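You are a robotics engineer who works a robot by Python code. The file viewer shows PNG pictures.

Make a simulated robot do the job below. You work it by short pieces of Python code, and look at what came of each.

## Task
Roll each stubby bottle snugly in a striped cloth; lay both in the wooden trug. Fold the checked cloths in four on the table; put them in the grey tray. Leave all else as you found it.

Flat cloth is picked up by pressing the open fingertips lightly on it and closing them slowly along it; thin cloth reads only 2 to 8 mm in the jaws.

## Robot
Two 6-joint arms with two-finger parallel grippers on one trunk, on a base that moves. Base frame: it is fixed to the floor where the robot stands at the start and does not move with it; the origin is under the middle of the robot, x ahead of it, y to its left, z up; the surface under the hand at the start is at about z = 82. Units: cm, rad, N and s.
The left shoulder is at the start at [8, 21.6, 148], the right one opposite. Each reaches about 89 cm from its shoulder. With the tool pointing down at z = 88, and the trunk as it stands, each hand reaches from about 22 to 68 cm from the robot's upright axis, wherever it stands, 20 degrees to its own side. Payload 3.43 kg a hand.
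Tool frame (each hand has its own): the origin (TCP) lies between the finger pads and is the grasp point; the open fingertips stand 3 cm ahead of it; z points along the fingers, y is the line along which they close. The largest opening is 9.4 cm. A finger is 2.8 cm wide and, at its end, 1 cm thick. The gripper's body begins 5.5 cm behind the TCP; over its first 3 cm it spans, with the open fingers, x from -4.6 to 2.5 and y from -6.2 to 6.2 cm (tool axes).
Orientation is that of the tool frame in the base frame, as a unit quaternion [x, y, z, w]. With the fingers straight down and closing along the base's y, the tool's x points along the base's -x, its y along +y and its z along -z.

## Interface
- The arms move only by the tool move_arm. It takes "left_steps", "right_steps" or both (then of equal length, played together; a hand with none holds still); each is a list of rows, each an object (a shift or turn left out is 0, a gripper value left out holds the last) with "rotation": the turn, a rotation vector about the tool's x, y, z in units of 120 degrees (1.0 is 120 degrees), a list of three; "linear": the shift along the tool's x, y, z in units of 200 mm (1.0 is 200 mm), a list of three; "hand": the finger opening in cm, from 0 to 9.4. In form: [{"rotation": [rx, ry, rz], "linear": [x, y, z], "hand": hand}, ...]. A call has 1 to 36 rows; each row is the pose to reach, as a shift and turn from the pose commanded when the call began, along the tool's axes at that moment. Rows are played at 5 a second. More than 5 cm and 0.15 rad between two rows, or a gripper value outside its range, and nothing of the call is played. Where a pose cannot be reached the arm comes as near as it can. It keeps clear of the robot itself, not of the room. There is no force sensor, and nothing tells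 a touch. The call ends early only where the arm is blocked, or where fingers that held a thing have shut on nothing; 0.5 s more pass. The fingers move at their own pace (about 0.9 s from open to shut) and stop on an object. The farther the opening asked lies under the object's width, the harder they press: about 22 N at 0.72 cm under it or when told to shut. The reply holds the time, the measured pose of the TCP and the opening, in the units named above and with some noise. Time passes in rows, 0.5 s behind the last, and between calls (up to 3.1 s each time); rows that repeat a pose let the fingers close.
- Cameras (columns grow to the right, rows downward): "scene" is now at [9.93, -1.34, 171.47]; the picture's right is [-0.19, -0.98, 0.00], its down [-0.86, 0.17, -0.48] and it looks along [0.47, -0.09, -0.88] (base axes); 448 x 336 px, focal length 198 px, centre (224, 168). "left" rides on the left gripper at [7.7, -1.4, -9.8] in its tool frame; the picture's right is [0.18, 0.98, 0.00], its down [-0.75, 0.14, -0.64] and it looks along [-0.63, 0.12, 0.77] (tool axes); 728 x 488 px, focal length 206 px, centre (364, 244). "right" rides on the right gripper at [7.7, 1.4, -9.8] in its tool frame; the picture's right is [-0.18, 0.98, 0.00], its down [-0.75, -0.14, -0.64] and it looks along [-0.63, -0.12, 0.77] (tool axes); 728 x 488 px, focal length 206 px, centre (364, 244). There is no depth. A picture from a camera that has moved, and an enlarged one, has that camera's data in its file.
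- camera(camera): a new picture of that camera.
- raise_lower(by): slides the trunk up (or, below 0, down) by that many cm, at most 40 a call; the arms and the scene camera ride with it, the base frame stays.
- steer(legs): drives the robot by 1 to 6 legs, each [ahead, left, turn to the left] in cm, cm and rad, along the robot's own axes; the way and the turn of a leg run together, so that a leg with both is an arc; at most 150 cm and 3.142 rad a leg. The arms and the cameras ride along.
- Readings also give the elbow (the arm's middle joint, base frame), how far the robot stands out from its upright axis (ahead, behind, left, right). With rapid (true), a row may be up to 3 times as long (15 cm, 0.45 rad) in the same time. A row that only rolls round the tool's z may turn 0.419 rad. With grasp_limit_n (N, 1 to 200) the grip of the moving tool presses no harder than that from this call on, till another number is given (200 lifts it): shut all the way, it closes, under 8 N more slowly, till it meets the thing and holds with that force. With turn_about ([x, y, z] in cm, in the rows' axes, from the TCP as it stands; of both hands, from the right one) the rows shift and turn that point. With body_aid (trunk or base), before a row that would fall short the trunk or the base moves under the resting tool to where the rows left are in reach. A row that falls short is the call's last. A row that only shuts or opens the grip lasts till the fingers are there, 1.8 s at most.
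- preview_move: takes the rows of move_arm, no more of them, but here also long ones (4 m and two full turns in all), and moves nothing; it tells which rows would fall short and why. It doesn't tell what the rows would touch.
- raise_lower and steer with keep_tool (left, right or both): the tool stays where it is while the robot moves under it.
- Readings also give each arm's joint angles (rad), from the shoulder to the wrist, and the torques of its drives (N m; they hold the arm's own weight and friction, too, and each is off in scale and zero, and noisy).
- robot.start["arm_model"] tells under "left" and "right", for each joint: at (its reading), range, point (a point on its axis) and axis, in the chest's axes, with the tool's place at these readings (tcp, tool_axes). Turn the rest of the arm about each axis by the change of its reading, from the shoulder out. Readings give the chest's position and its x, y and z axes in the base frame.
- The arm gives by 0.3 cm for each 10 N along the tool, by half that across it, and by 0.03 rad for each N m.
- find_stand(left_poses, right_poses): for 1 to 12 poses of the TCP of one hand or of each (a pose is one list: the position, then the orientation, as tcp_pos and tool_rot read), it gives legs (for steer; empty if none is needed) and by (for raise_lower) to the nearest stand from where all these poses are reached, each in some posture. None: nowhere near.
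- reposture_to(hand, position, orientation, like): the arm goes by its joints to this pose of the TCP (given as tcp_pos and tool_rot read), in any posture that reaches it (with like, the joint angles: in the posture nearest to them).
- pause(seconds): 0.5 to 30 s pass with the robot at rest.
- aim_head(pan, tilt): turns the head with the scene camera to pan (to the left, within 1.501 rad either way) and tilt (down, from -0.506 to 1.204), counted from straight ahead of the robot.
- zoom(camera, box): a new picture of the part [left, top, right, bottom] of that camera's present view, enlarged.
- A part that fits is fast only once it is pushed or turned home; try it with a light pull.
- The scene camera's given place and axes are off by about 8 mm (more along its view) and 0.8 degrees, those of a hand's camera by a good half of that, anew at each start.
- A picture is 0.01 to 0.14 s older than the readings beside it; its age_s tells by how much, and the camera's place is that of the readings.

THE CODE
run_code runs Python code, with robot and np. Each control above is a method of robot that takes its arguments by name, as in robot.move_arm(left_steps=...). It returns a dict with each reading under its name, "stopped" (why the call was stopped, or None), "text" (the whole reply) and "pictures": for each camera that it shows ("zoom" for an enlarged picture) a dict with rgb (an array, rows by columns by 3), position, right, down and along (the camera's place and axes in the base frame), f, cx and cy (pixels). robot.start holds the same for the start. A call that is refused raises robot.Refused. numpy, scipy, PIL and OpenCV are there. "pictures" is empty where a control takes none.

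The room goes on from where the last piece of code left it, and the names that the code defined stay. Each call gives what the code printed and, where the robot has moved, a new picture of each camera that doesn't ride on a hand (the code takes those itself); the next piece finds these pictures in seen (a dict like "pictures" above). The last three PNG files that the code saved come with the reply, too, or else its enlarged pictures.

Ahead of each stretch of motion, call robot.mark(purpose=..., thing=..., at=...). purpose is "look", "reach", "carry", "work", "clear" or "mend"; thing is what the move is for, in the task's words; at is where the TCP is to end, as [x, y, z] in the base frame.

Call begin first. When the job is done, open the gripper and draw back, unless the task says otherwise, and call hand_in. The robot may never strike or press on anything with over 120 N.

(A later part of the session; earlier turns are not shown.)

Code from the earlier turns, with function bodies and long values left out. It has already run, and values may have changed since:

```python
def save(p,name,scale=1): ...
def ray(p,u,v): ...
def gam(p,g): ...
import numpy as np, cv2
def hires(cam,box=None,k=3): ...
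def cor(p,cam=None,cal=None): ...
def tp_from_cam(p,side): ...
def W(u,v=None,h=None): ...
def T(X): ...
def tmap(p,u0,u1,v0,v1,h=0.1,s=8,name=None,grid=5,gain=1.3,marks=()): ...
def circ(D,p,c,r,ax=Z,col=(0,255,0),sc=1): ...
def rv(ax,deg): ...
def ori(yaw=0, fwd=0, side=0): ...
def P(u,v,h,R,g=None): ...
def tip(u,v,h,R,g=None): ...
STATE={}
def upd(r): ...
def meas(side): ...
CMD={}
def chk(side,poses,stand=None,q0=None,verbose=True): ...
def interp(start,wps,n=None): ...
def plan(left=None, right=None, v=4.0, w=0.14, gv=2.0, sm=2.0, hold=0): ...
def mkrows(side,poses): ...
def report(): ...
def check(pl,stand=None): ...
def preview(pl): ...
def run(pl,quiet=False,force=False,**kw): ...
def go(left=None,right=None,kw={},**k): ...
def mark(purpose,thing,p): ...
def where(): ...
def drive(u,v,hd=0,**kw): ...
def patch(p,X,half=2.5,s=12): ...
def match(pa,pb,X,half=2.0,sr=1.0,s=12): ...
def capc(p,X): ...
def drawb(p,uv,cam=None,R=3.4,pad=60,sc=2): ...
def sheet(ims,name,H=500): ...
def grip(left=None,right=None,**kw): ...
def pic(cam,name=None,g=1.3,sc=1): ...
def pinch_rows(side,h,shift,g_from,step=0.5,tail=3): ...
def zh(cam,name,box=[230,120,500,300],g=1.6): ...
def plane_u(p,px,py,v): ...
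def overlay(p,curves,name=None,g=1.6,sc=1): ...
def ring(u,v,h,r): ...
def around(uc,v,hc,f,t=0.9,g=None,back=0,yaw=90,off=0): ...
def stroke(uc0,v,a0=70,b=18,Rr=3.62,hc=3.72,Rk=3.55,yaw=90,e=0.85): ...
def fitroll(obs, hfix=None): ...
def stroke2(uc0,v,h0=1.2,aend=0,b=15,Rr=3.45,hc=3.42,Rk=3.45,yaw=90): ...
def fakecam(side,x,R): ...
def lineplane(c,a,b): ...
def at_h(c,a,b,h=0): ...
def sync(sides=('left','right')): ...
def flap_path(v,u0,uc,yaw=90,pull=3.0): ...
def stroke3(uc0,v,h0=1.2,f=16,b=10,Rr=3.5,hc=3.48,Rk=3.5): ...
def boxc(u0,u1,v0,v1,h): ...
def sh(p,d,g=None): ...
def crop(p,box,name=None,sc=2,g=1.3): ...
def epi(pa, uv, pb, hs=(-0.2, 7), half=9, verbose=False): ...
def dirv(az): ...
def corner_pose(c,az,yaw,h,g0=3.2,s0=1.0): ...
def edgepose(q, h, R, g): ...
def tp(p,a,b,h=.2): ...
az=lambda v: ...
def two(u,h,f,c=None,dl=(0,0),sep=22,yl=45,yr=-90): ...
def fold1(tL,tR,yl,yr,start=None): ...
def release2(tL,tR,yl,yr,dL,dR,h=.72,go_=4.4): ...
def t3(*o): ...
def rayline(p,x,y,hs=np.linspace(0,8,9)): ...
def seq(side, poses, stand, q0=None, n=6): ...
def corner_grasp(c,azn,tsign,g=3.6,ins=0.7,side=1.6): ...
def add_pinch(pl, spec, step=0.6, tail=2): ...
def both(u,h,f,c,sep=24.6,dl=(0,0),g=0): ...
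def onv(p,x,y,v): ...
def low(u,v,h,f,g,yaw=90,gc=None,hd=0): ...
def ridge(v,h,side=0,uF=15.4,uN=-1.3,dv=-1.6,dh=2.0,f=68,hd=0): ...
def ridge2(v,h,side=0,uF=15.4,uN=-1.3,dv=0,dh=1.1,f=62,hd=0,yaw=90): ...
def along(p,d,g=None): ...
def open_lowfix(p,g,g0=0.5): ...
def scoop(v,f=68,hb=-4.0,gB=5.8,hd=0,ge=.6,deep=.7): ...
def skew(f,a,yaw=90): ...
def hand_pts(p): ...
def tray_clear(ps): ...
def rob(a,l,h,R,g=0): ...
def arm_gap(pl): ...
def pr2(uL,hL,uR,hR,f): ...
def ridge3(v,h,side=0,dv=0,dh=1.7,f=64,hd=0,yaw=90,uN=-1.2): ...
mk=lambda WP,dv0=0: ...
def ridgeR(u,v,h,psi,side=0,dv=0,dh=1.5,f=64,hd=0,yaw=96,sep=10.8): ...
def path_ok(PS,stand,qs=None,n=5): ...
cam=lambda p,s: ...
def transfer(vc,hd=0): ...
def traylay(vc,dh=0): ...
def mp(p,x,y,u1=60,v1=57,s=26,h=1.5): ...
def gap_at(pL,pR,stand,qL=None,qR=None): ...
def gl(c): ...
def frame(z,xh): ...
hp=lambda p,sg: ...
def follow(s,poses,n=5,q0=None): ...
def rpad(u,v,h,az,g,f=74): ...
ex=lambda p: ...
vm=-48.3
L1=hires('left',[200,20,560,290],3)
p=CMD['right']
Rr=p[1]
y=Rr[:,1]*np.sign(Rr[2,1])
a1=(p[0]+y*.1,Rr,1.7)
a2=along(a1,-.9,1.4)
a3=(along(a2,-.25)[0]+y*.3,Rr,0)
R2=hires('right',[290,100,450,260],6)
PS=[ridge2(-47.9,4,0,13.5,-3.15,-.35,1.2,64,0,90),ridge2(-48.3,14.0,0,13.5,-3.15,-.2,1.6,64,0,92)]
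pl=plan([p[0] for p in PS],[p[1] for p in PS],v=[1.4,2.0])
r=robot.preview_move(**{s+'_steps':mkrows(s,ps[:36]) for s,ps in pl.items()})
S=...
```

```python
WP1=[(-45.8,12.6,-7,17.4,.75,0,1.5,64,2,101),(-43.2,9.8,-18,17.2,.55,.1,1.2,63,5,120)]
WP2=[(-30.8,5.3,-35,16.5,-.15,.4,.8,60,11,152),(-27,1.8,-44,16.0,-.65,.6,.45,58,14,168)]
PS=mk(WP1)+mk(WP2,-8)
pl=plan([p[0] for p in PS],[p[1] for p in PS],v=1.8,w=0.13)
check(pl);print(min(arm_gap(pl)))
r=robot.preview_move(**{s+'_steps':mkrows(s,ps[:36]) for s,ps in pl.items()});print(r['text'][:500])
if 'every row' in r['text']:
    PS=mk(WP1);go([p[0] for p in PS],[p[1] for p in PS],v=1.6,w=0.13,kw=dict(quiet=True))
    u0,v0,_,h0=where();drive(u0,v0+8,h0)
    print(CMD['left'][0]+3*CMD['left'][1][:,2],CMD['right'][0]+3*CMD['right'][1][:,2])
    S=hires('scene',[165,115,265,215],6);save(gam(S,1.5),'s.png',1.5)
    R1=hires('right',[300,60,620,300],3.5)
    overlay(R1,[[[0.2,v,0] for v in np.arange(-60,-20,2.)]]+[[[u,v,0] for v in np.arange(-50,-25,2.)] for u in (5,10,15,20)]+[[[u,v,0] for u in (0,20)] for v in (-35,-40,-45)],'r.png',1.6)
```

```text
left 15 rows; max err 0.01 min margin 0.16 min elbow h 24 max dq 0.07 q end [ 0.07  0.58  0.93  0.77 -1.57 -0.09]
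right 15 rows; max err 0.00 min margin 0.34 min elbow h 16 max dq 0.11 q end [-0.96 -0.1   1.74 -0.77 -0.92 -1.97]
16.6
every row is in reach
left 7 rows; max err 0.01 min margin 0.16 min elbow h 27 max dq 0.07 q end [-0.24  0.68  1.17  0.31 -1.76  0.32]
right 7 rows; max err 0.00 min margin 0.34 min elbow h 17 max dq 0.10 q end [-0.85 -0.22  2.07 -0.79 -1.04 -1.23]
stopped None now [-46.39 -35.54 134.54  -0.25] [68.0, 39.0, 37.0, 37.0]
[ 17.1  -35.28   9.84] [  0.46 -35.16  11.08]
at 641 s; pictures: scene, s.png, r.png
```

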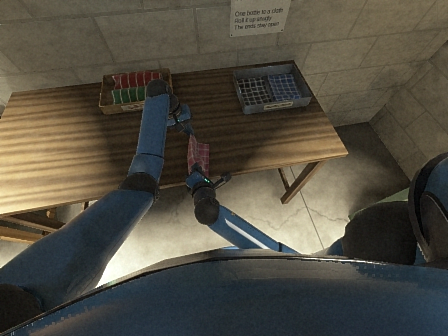

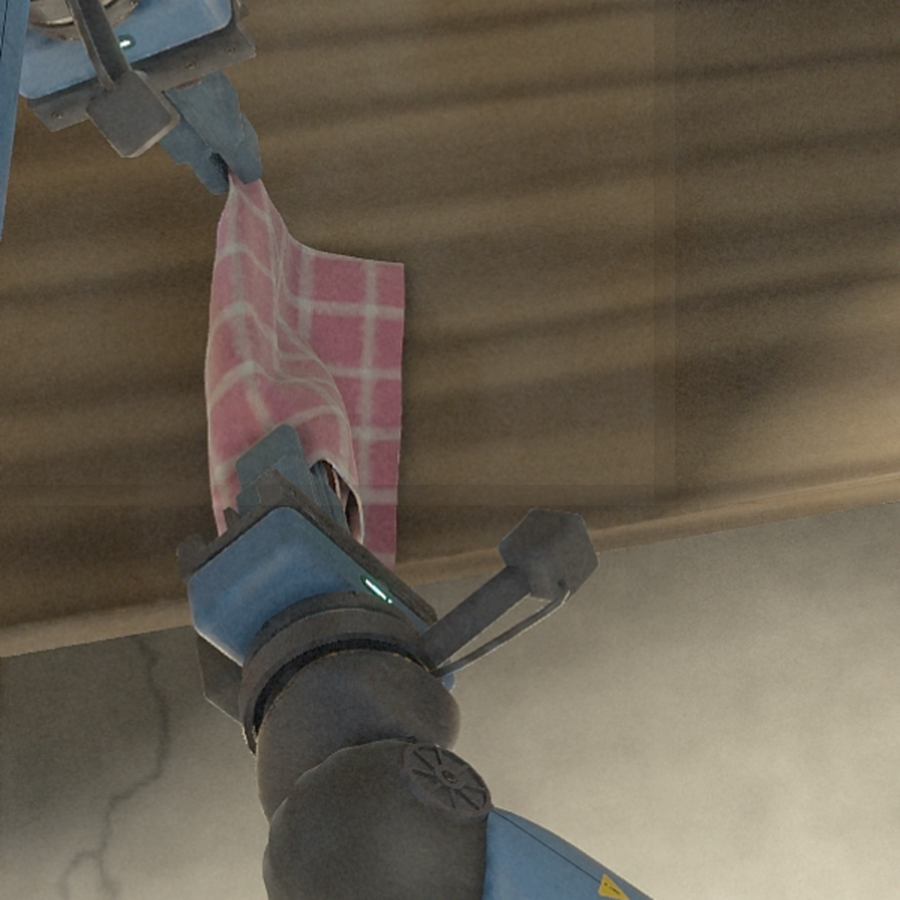

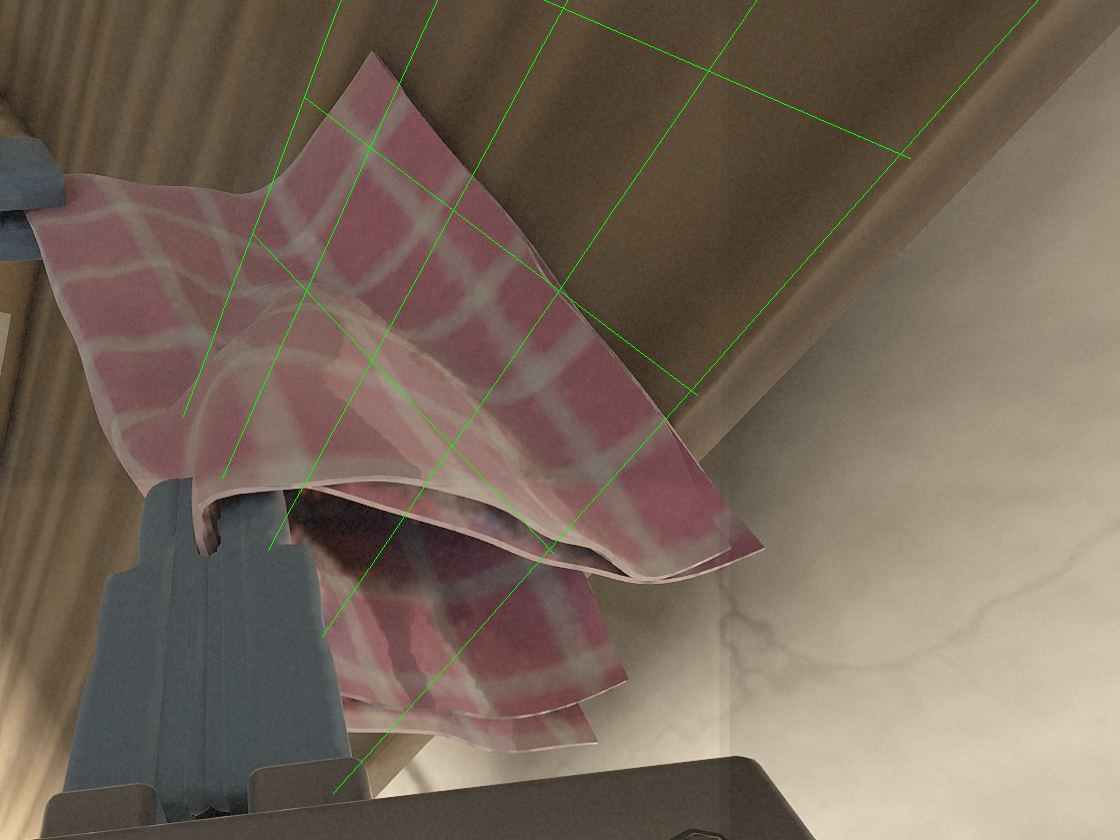

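```python
WP2=[(-31.2,5.3,-35,16.8,.15,0,.7,60,10,152),(-26.5,1.8,-44,16.6,-.05,0,.45,58,13,168)]
PS=mk(WP2)
pl=plan([p[0] for p in PS],[p[1] for p in PS],v=1.5,w=0.13)
r=robot.preview_move(**{s+'_steps':mkrows(s,ps[:36]) for s,ps in pl.items()});print(r['text'][:500])
if 'every row' in r['text']:
    run(pl)
    S=hires('scene',[150,115,240,205],6);tmap(S,-8,24,-48,-18,0.6,28,'s.png',5,1.6)
    R1=hires('right',[200,60,620,300],2.6);save(gam(R1,1.6),'r.png')
    L=pic('left','l.png',1.5,1.4)
```

```text
every row is in reach
left 11 rows; max err 0.01 min margin 0.25 min elbow h 25 max dq 0.06 q end [ 0.07  0.61  0.87  0.76 -1.56 -0.11]
right 11 rows; max err 0.00 min margin 0.51 min elbow h 16 max dq 0.11 q end [-0.95 -0.09  1.72 -0.77 -0.92 -1.97]
clock 644.5
left tcp [ 16.53 -24.43   3.94] d [-0.07 -0.01 -0.02] drot [ 0.2 -0.  -0.2] grip 0.41 tq [-1.83, 17.54, -0.65, 6.76, 0.94, -0.13, 0.06]
right tcp [ -2.66 -27.2    3.79] d [-0.13 -0.13 -0.05] drot [ 0. -0.  0.] grip 0.31 tq [-0.23, 7.72, 1.74, 7.26, -0.84, 0.18, -0.08]
at 645 s; pictures: scene, s.png, r.png, l.png
```

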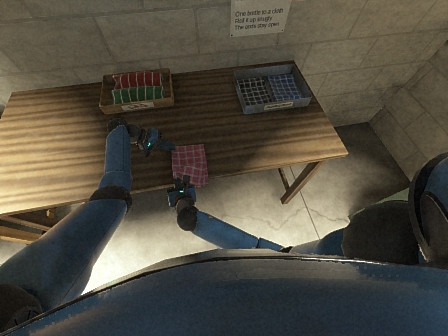

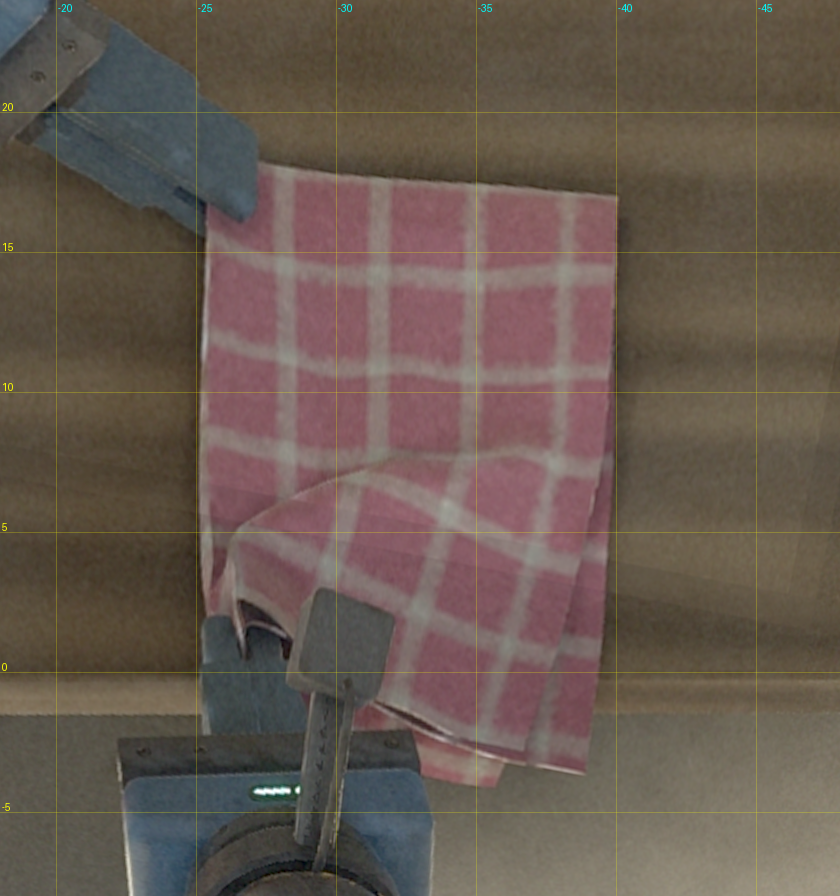

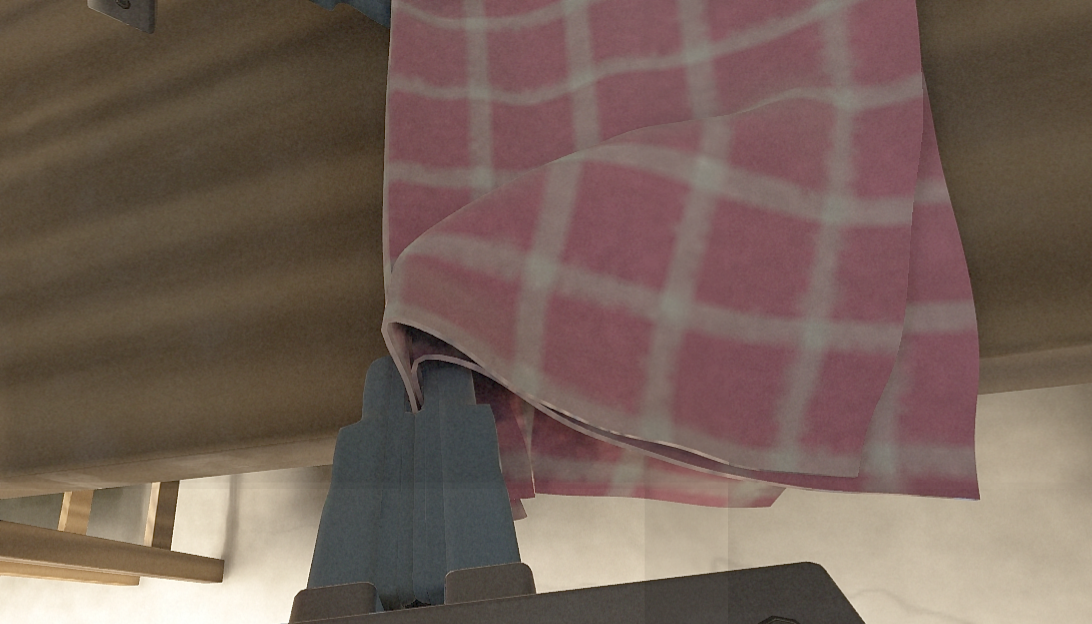

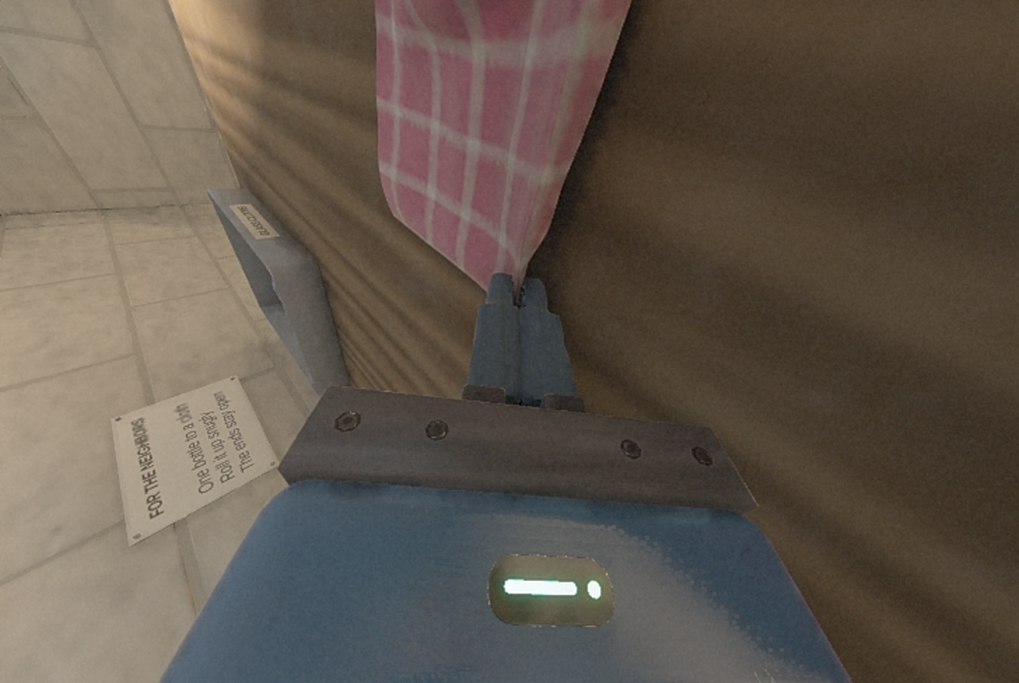

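```python
PSl=[tip(16.0,-26.3,1.7,ori(0,0,-44),0),tip(15.6,-25.7,1.55,ori(0,0,-45),0)]
PSr=[tip(-1.0,-26.1,1.9,rv([0,0,1],13)@ori(170,60),0),tip(-1.25,-24.7,.25,rv([0,0,1],13)@ori(173,62),0)]
pl=plan(PSl,PSr,v=.8,w=.08,sm=1.2)
Q_=np.vstack([hand_pts(p) for p in pl['right']]);m=Q_[:,2]<.4;print('max u of low points',Q_[m][:,0].max(),hand_pts(PSl[-1])[:,2].min())
r=robot.preview_move(**{s+'_steps':mkrows(s,ps[:36]) for s,ps in pl.items()});print(r['text'][:500])
if 'every row' in r['text']:
    run(pl)
    S=hires('scene',[150,115,240,205],6);tmap(S,-8,24,-48,-18,0.6,28,'s.png',5,1.6)
    R1=hires('right',[200,60,620,300],2.6);save(gam(R1,1.6),'r.png')
```

```text
max u of low points -1.5789479517507892 0.5954058453981608
every row is in reach
left 6 rows; max err 0.00 min margin 0.43 min elbow h 24 max dq 0.02 q end [ 0.1   0.58  0.91  0.78 -1.58 -0.13]
right 6 rows; max err 0.00 min margin 0.84 min elbow h 16 max dq 0.05 q end [-1.03 -0.07  1.59 -0.96 -0.88 -1.83]
clock 646.2
left tcp [ 15.45 -23.51   3.57] d [-0.15  0.07 -0.1 ] drot [ 0.   0.2 -0.2] grip 0.41 tq [-1.57, 17.68, -0.6, 7.63, 1.07, 0.35, 0.04]
right tcp [ -3.96 -25.4    1.76] d [-0.13 -0.11  0.1 ] drot [ 0.1 -0.2 -0.2] grip 0.31 tq [-0.46, 6.64, 1.92, 5.93, -0.06, 0.16, -0.12]
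at 646 s; pictures: scene, s.png, r.png
```

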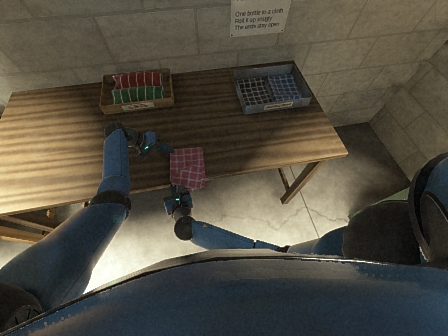

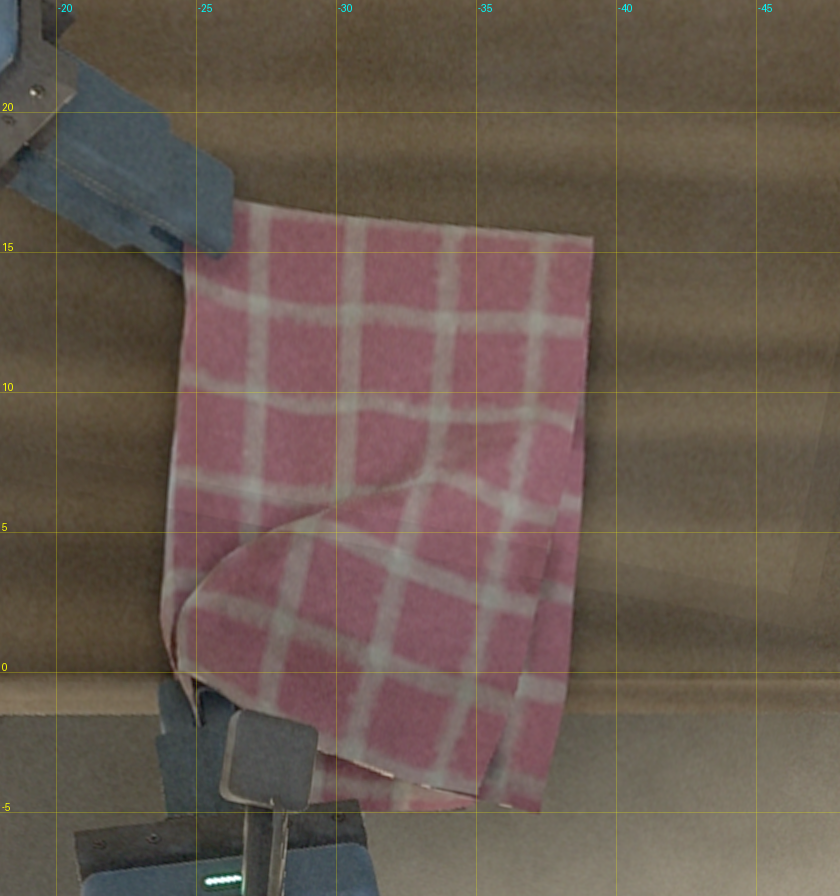

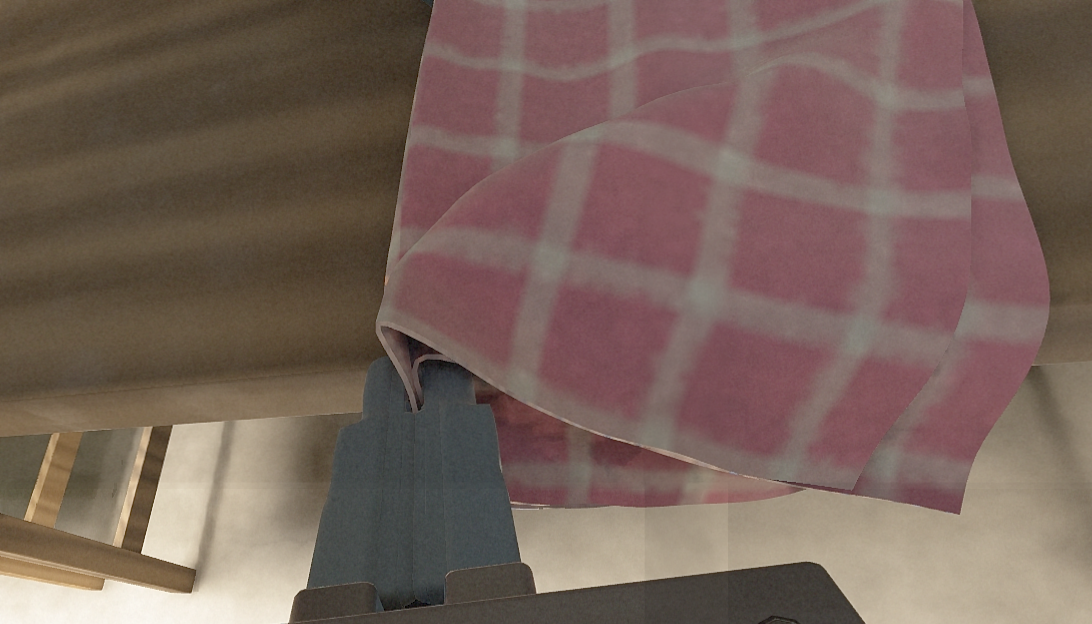

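```python
N0=CMD['right'];F0=CMD['left'];d_=-dirv(10)
n1=sh(N0,[0,0,0],1.8);n2=sh(n1,d_*4.4+[0,0,.3]);n3=sh(n2,d_*1.5+[0,-1,0])
f1=open_lowfix(F0,2.4,.4);f2=sh(f1,[0,2.6,1.6]);f3=sh(f2,[-1,5,6])
mark('clear','pink checked cloth',n3[0])
pl=plan([None,None,f1,f2,f3],[n1,n2,n3,n3,n3],v=[1,1.6,2,1.6,3],gv=.8,sm=1.2)
r=robot.preview_move(**{s+'_steps':mkrows(s,ps[:36]) for s,ps in pl.items()});print(r['text'][:500])
```

```text
right hand would fall short: row 4, 5, 6, 7, 8, 9, 10, 11, 12, 13, 14 (row 4: the arm would meet the robot's body; short by 1.0 cm and 0.0 rad; no clear posture reaches the last pose from here; it does with the base 0.0 cm ahead and 10.0 to the left; it does with the tool turned by [0.122, 0.017, 0.227] rad about the base axes; with body_aid the robot looks for a place from which the rows are in reach)
at 646 s; pictures: scene
```

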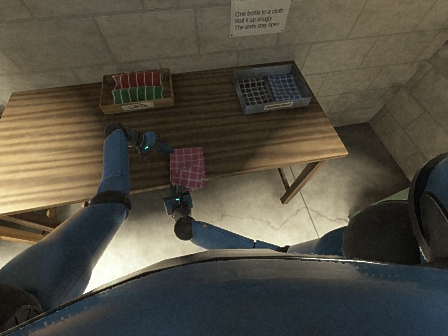

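```python
t0=N0[0]+3*N0[1][:,2]
for hdx,fx in((24,56),(30,54),(36,50)):
    n2=tip(*(t0+[-4.2,-.9,.3]),rv([0,0,1],hdx)@ori(170,fx),1.8);n3=tip(*(t0+[-6,-3,.8]),rv([0,0,1],hdx)@ori(160,fx),2.2)
    pl=plan([None,None,f1,f2,f3],[n1,n2,n3,n3,n3],v=[1,1.6,2,1.6,3],gv=.8,sm=1.2)
    r=robot.preview_move(**{s+'_steps':mkrows(s,ps[:36]) for s,ps in pl.items()});print(hdx,r['text'][:200])
    if 'every row' in r['text']:
        run(pl)
        S=hires('scene',[150,115,240,205],6);tmap(S,-8,24,-48,-18,0.6,28,'s.png',5,1.6)
        R1=hires('right',[200,40,620,300],2.6);save(gam(R1,1.6),'r.png')
        L=pic('left','l.png',1.5,1.4)
        break
```

```text
24 every row is in reach
left 14 rows; max err 0.00 min margin 0.15 min elbow h 24 max dq 0.08 q end [ 0.23  0.56  1.2   0.8  -1.86 -0.02]
right 14 rows; max err 0.01 min margin 0.69 min elbow h 16 max dq 0.11 q end [-1.02 -0.27  1.87 -0.68 -0.84 -1.94]
clock 649.9
left tcp [ 14.49 -16.68  11.92] d [-0.11  0.01 -0.06] drot [-0.  0.  0.] grip 2.41 tq [-2.64, 16.25, -0.62, 6.84, 0.81, -0.06, 0.0]
right tcp [ -9.61 -28.8    2.69] d [-0.09 -0.08 -0.04] drot [ 0.   0.1 -0.1] grip 2.18 tq [-0.03, 3.88, 1.94, 7.91, -0.81, 0.29, -0.07]
at 650 s; pictures: scene, s.png, r.png, l.png
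```

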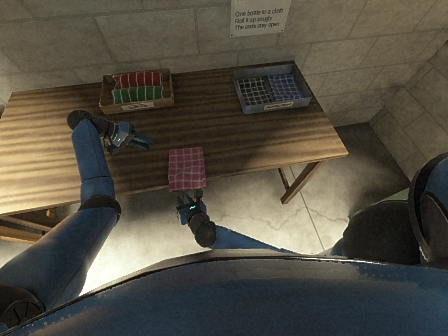

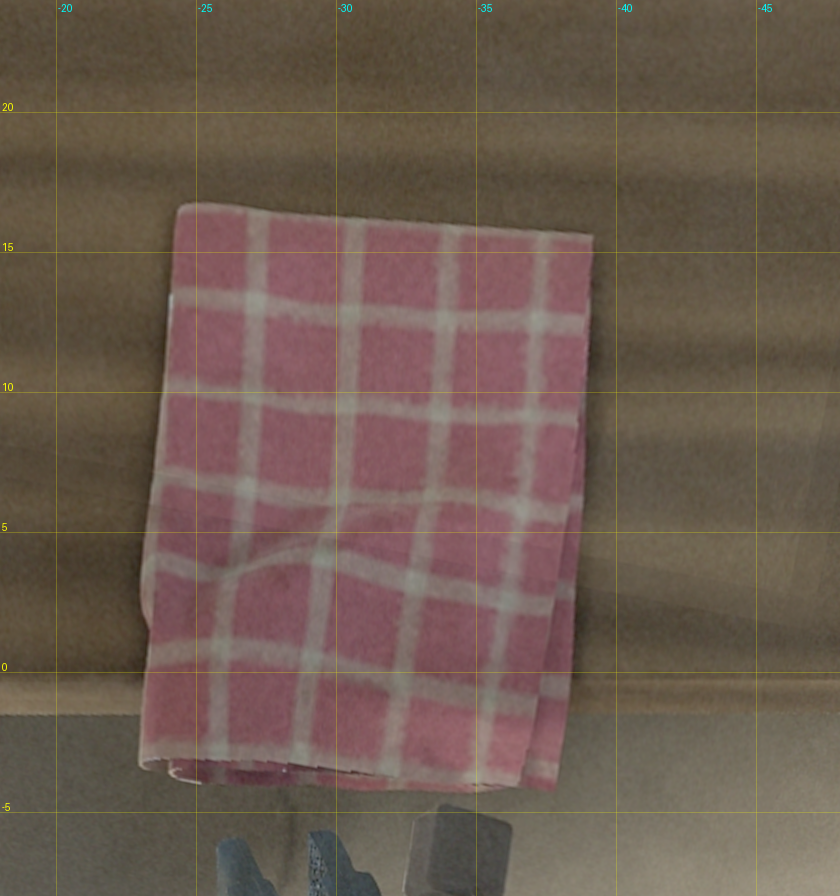

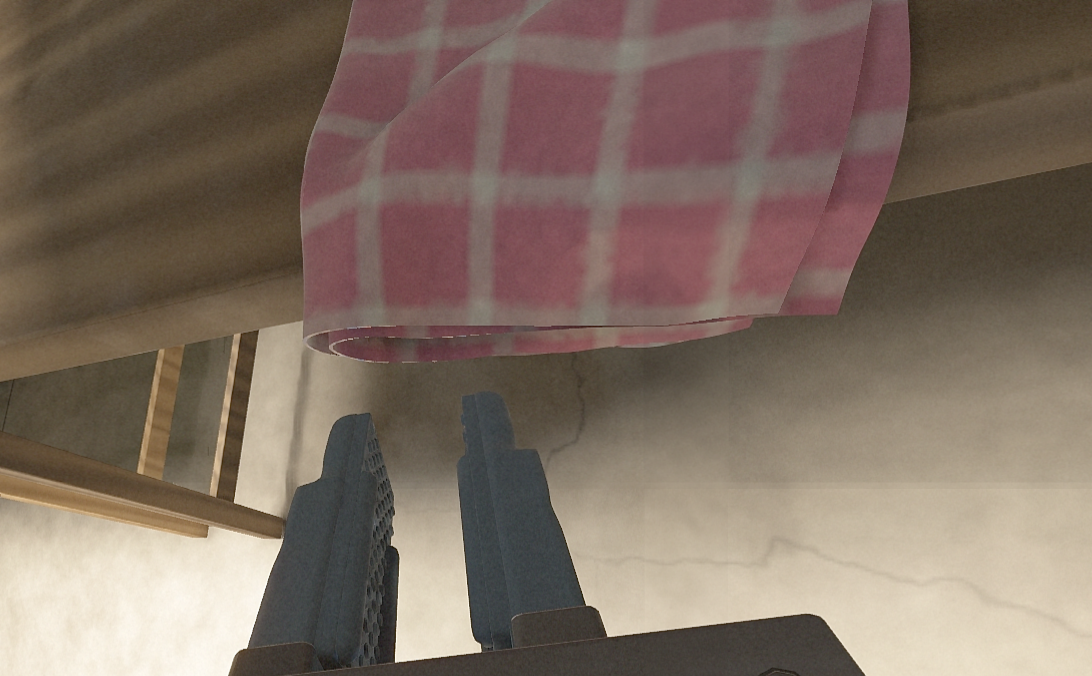

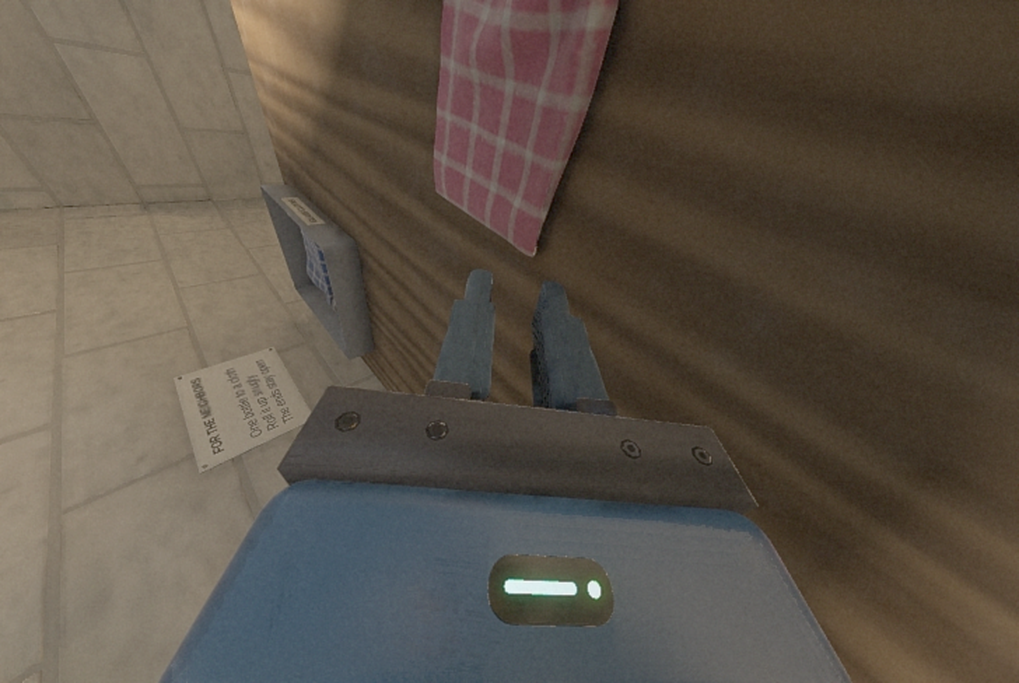

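```python
vc=-30.4
mark('reach','pink checked cloth',low(-1.5,vc,0,60,.7)[0])
drive(-49,-28.5,0)
pre=low(-5.5,vc,-5.3,60,8.2,hd=-4)
pl=plan([tip(6,-9,17,ori(0,22,-15),3)],[pre],v=3,w=.14)
check(pl);print(min(arm_gap(pl)))
r=robot.preview_move(**{s+'_steps':mkrows(s,ps[:36]) for s,ps in pl.items()});print(r['text'][:500])
print(np.round([hand_pts(p)[:,0].max() for p in pl['right']],1))
if 'every row' in r['text']:
    run(pl)
    R1=hires('right',[180,20,480,300],3.5)
    g=[[[u,vc,h] for u in (-5,1)] for h in (-5,-4,-3,-2,-1,0,1,2)]+[[[u,vc,h] for h in (-5,2)] for u in (-5,-4,-3,-2,-1,0,1)]
    overlay(R1,g,'r.png',1.4)
    S=hires('scene',[165,115,255,205],6);tmap(S,-8,20,-44,-18,-1.5,30,'s.png',5,1.6)
```

```text
stopped None now [-49.05 -28.64 134.54  -0.06] [65.0, 38.0, 40.0, 36.0]
left 13 rows; max err 0.00 min margin 0.06 min elbow h 19 max dq 0.10 q end [ 0.1   0.26  2.07  0.3  -1.95  0.12]
right 13 rows; max err 0.01 min margin 0.69 min elbow h 17 max dq 0.18 q end [-0.88 -0.21  1.69 -1.   -0.99 -0.25]
25.3
every row is in reach
[-8.5 -8.2 -7.8 -7.1 -6.2 -5.4 -4.6 -3.8 -3.  -2.3 -1.6 -1.  -0.8]
left 13 rows; max err 0.00 min margin 0.06 min elbow h 19 max dq 0.10 q end [ 0.1   0.26  2.07  0.3  -1.95  0.12]
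right 13 rows; max err 0.01 min margin 0.69 min elbow h 17 max dq 0.18 q end [-0.88 -0.21  1.69 -1.   -0.99 -0.25]
clock 654.5
left tcp [ 4.83 -8.33 19.61] d [-0.05 -0.05 -0.08] drot [ 0.  -0.  -0.3] grip 3.03 tq [-1.37, 11.2, -0.44, 6.7, 0.32, 0.27, -0.01]
right tcp [ -6.04 -30.45  -0.32] d [ 0.01 -0.09 -0.07] drot [ 0.1 -0.3  0. ] grip 8.09 tq [-0.04, 5.66, 1.85, 7.38, -1.14, 0.01, -0.09]
at 655 s; pictures: scene, r.png, s.png
```

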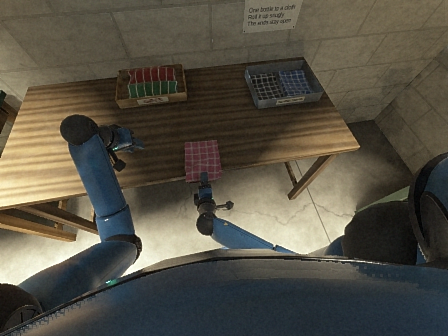

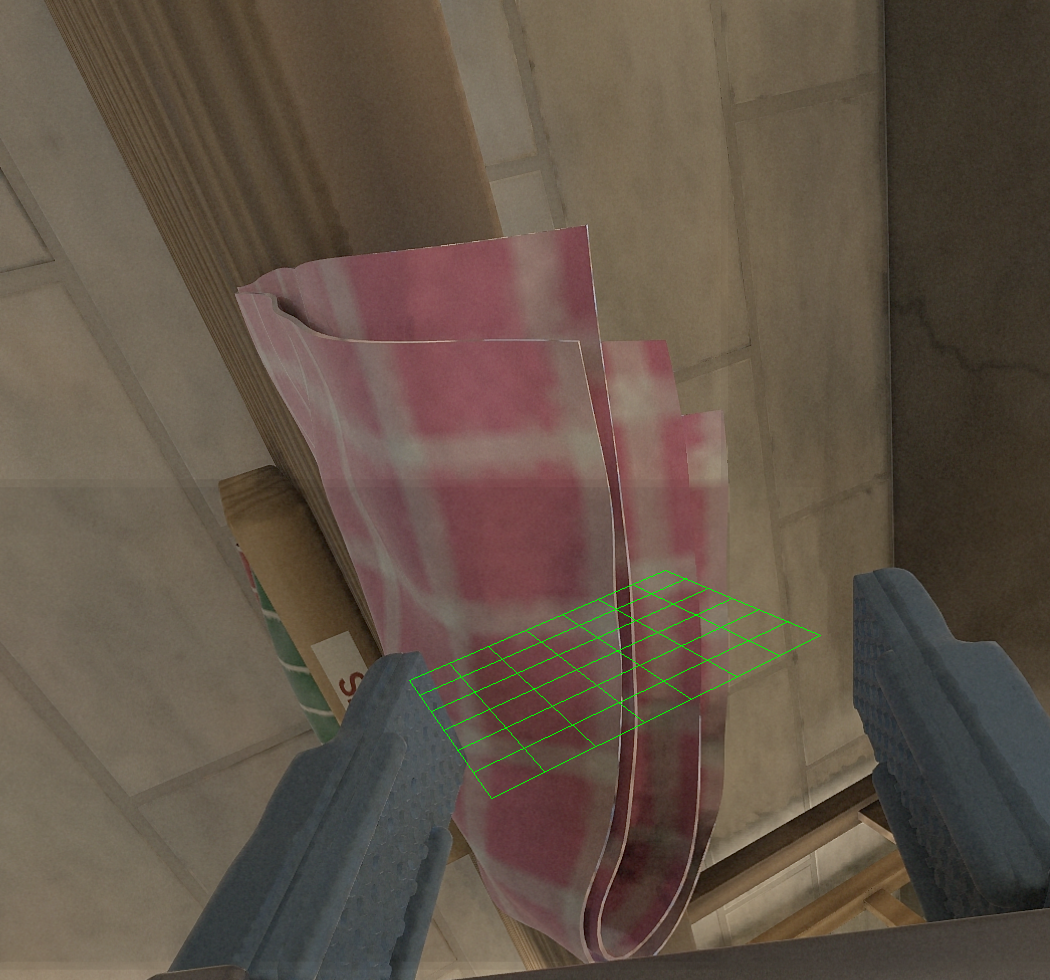

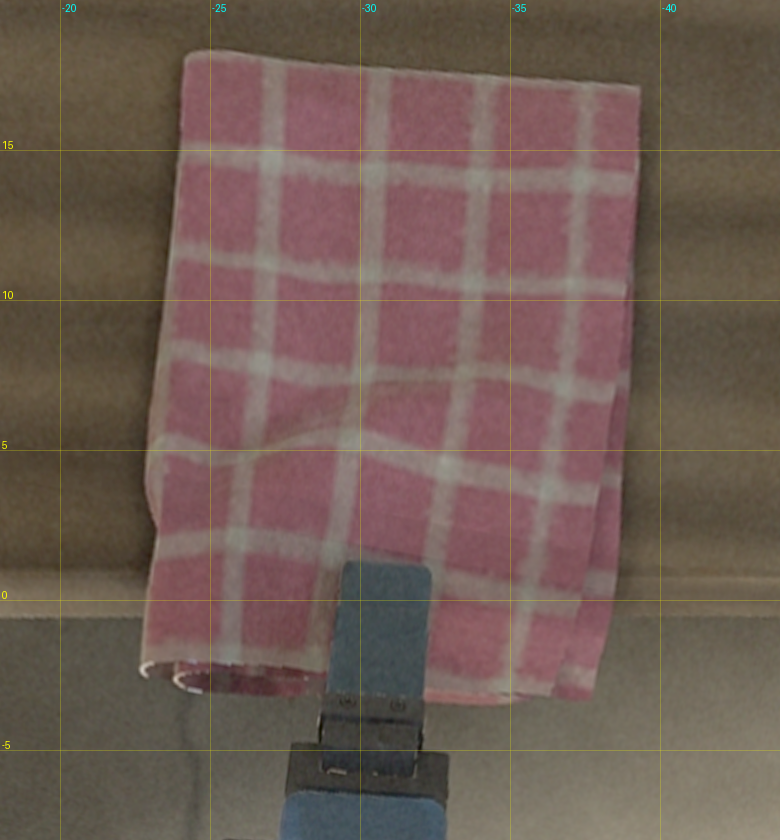

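```python
lw=lambda u,h,g,**k: low(u,vc-.07*(u+1),h,60,g,hd=-4,**k)
PSr=[lw(.3,-5.6,9.1),lw(.2,-4.9,8.7),lw(-.65,-3.95,7.8),lw(-1.3,-2.7,6.6),lw(-1.4,-1.3,5.2),lw(-1.2,-.3,3.8)]
go(None,PSr,v=[2.2,.8,.8,.9,.9,.9],gv=1.2,sm=1.0,hold=1)
R2=hires('right',[270,80,450,280],5);save(gam(R2,1.6),'r.png',1)
```

```text
right 11 rows; max err 0.01 min margin 0.82 min elbow h 16 max dq 0.05 q end [-0.8  -0.16  1.74 -0.92 -0.99 -0.41]
clock 657.0
left tcp [ 4.86 -8.31 19.63] d [-0.02 -0.03 -0.06] drot [-0.1 -0.  -0.3] grip 3.03 tq [-2.27, 11.01, -0.37, 6.42, 0.28, 0.34, 0.01]
right tcp [ -2.89 -30.39   2.74] d [-0.05 -0.12 -0.11] drot [ 0.1 -0.1  0.2] grip 3.77 tq [0.29, 7.18, 1.81, 7.55, -1.18, 0.19, -0.05]
at 657 s; pictures: scene, r.png
```

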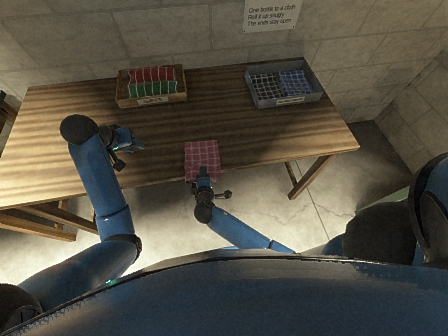

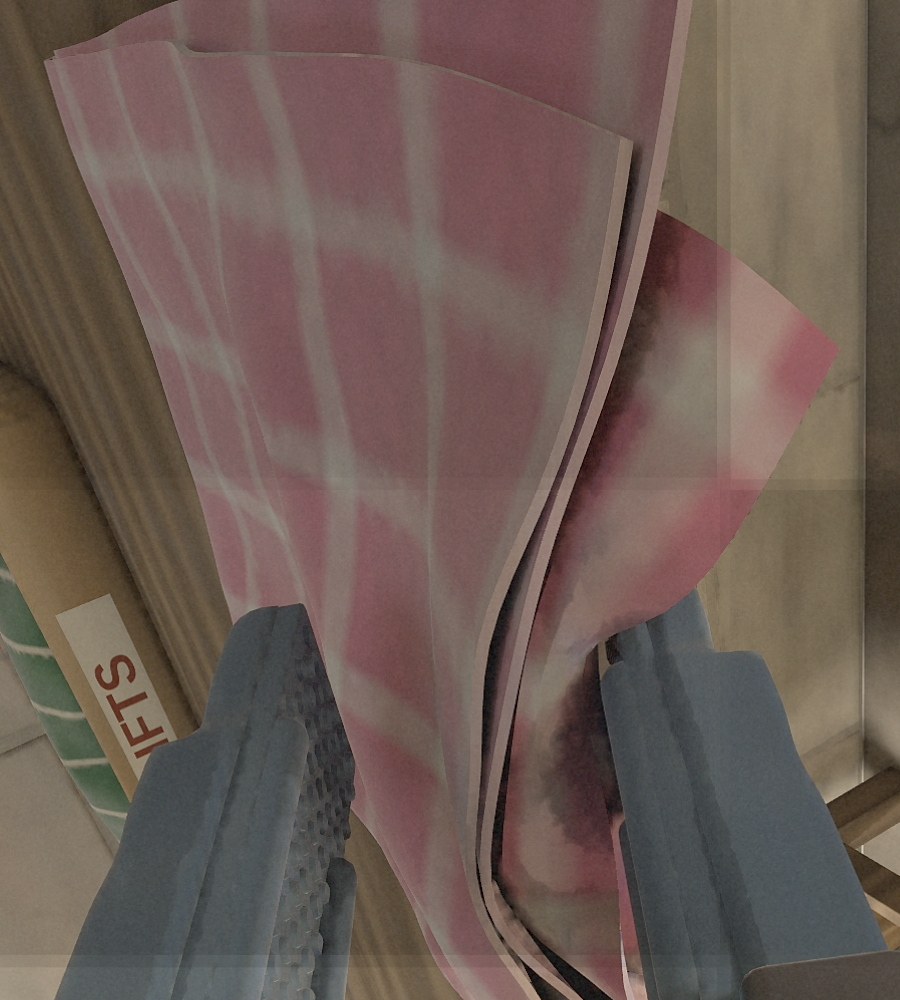

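```python
x,Rm=meas('right')
def ontool(pc,xy,xt):
    o,dd=ray(cor(pc),*xy);o2=T(o);d2=T(o+dd)-o2;t=((x+Rm[:,0]*xt-o2)@Rm[:,0])/(d2@Rm[:,0]);X=o2+t*d2;return X.round(1),(Rm.T@(X-x)).round(1)
for xy in((520,540),(490,600),(478,700),(476,790),(487,900)):
    print(xy,[ontool(R2,xy,xt)[1] for xt in(1.4,0,-1.4)])
print('lower edge',[ontool(R2,xy,1.4)[1] for xy in((600,650),(600,700),(612,800))],[ontool(R2,xy,0)[1] for xy in((600,700),(612,800))])
S=hires('scene',[188,150,222,190],6);save(gam(S,1.6),'s.png',4)
```

```text
(520, 540) [array([1.4, 1. , 3.1]), array([-0. ,  0.9,  6.1]), array([-1.4,  0.8,  9.1])]
(490, 600) [array([1.4, 0.6, 1.7]), array([-0. ,  0.4,  4.3]), array([-1.4,  0.2,  7. ])]
(478, 700) [array([ 1.4,  0.4, -0.4]), array([-0. ,  0.2,  1.7]), array([-1.4, -0.1,  3.9])]
(476, 790) [array([ 1.4,  0.4, -1.9]), array([-0. ,  0.1, -0.1]), array([-1.4, -0.1,  1.7])]
(487, 900) [array([ 1.4,  0.5, -3.3]), array([ 0. ,  0.2, -1.9]), array([-1.4,  0. , -0.5])]
lower edge [array([1.4, 1.7, 0.2]), array([ 1.4,  1.6, -0.7]), array([ 1.4,  1.6, -2.3])] [array([0. , 1.7, 1.3]), array([-0. ,  1.6, -0.6])]
at 657 s; pictures: s.png
```

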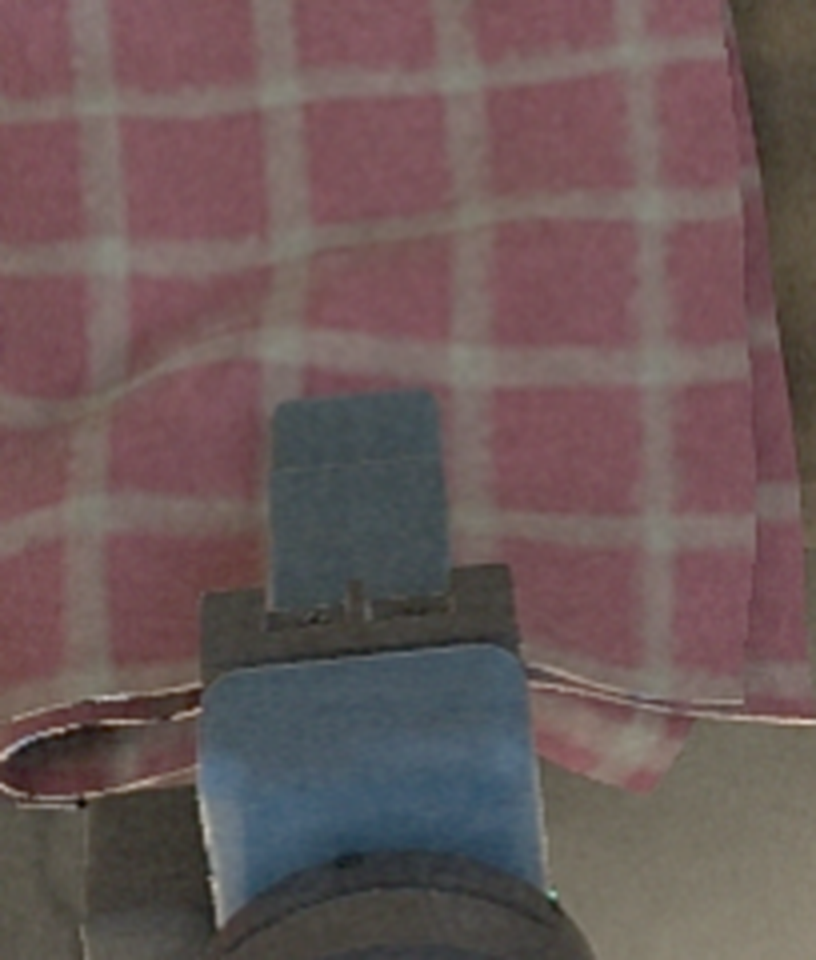

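```python
PSr=[lw(-2.15,.05,2.6),lw(-2.2,.1,1.9),lw(-1.35,-.05,1.6),lw(-1.3,.05,.65,gc=0)]
go(None,PSr,v=[.5,.5,.5,.5],gv=[.7,.7,.7,.6],sm=1.0,hold=3,kw=dict(grasp_limit_n=20))
R2=hires('right',[270,80,450,280],5);save(gam(R2,1.6),'r.png',1)
S=hires('scene',[188,150,222,190],6);save(gam(S,1.6),'s.png',4)
```

```text
right 12 rows; max err 0.01 min margin 0.81 min elbow h 17 max dq 0.01 q end [-0.83 -0.17  1.72 -0.95 -0.99 -0.36]
clock 659.9
left tcp [ 4.85 -8.31 19.63] d [-0.03 -0.03 -0.06] drot [-0.1 -0.  -0.3] grip 3.03 tq [-2.11, 10.58, -0.63, 6.43, 0.33, 0.35, 0.03]
right tcp [ -3.78 -30.29   1.79] d [-0.05 -0.08 -0.04] drot [ 0.1 -0.1  0.1] grip 0.78 tq [0.15, 6.71, 1.98, 7.28, -1.18, 0.17, -0.08]
at 660 s; pictures: scene, r.png, s.png
```

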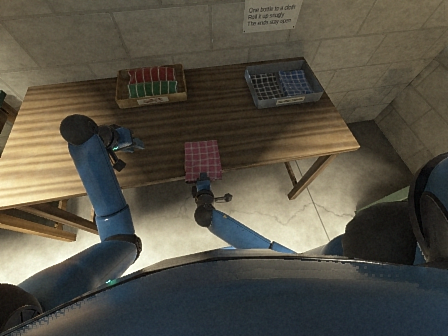

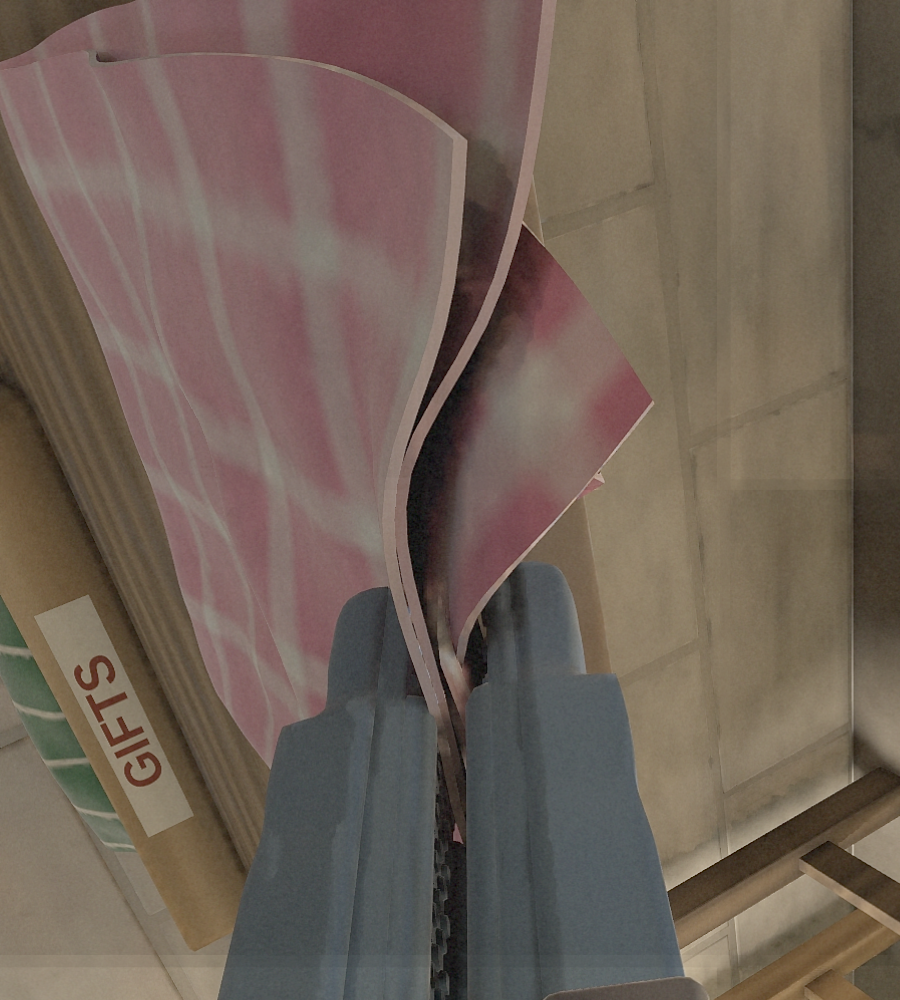

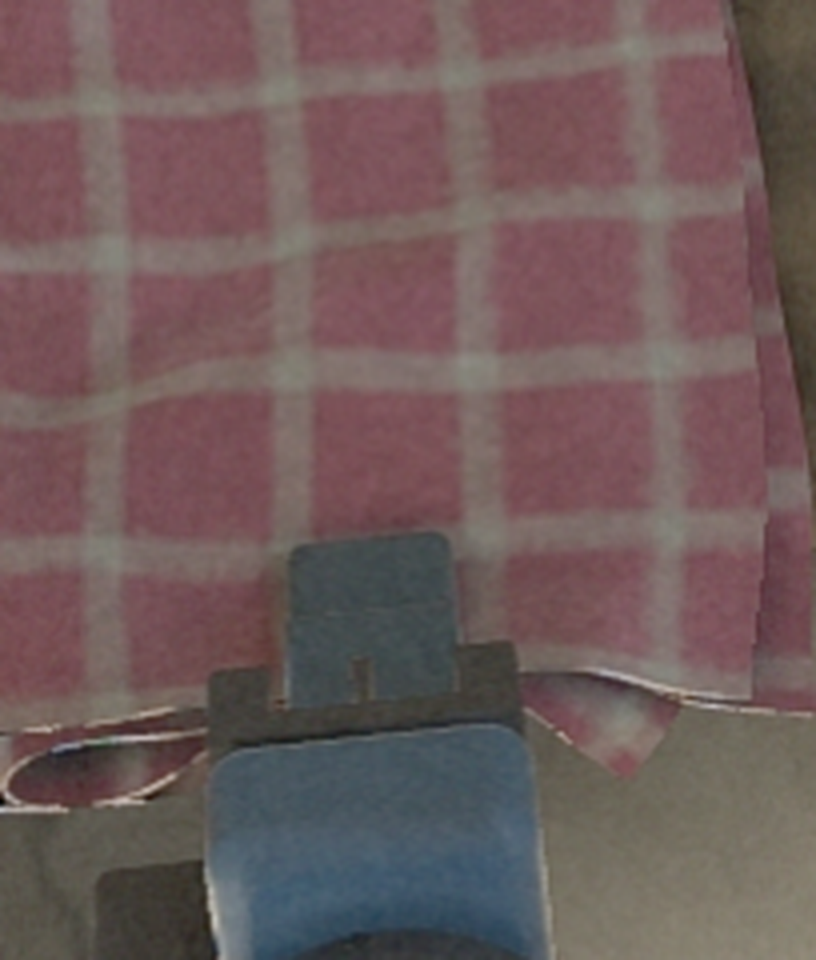

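```python
mark('carry','pink checked cloth',(38.5,-72,5.5))
Rk=lambda f,hd=-4: rv([0,0,1],hd)@ori(90,f)
go(None,[tip(0,-30.5,4,Rk(57)),tip(3.5,-30.8,11,Rk(53)),tip(9,-31.6,19.5,Rk(51))],v=2.0)
R1=hires('right',[240,20,600,300],2.6);save(gam(R1,1.6),'r.png')
print(STATE['right_grip_width'])
```

```text
right 14 rows; max err 0.01 min margin 0.52 min elbow h 16 max dq 0.09 q end [-0.56  0.18  2.04 -0.48 -1.46 -1.08]
clock 663.1
left tcp [ 4.86 -8.31 19.62] d [-0.02 -0.03 -0.07] drot [-0.1 -0.  -0.3] grip 3.03 tq [-1.93, 11.28, -0.46, 6.64, 0.25, 0.29, -0.01]
right tcp [  6.6  -31.6   21.36] d [-0.08 -0.16 -0.03] drot [ 0.1 -0.3  0.1] grip 0.78 tq [0.0, 13.57, 1.85, 7.14, -0.67, 0.45, -0.1]
0.78
at 663 s; pictures: scene, r.png
```

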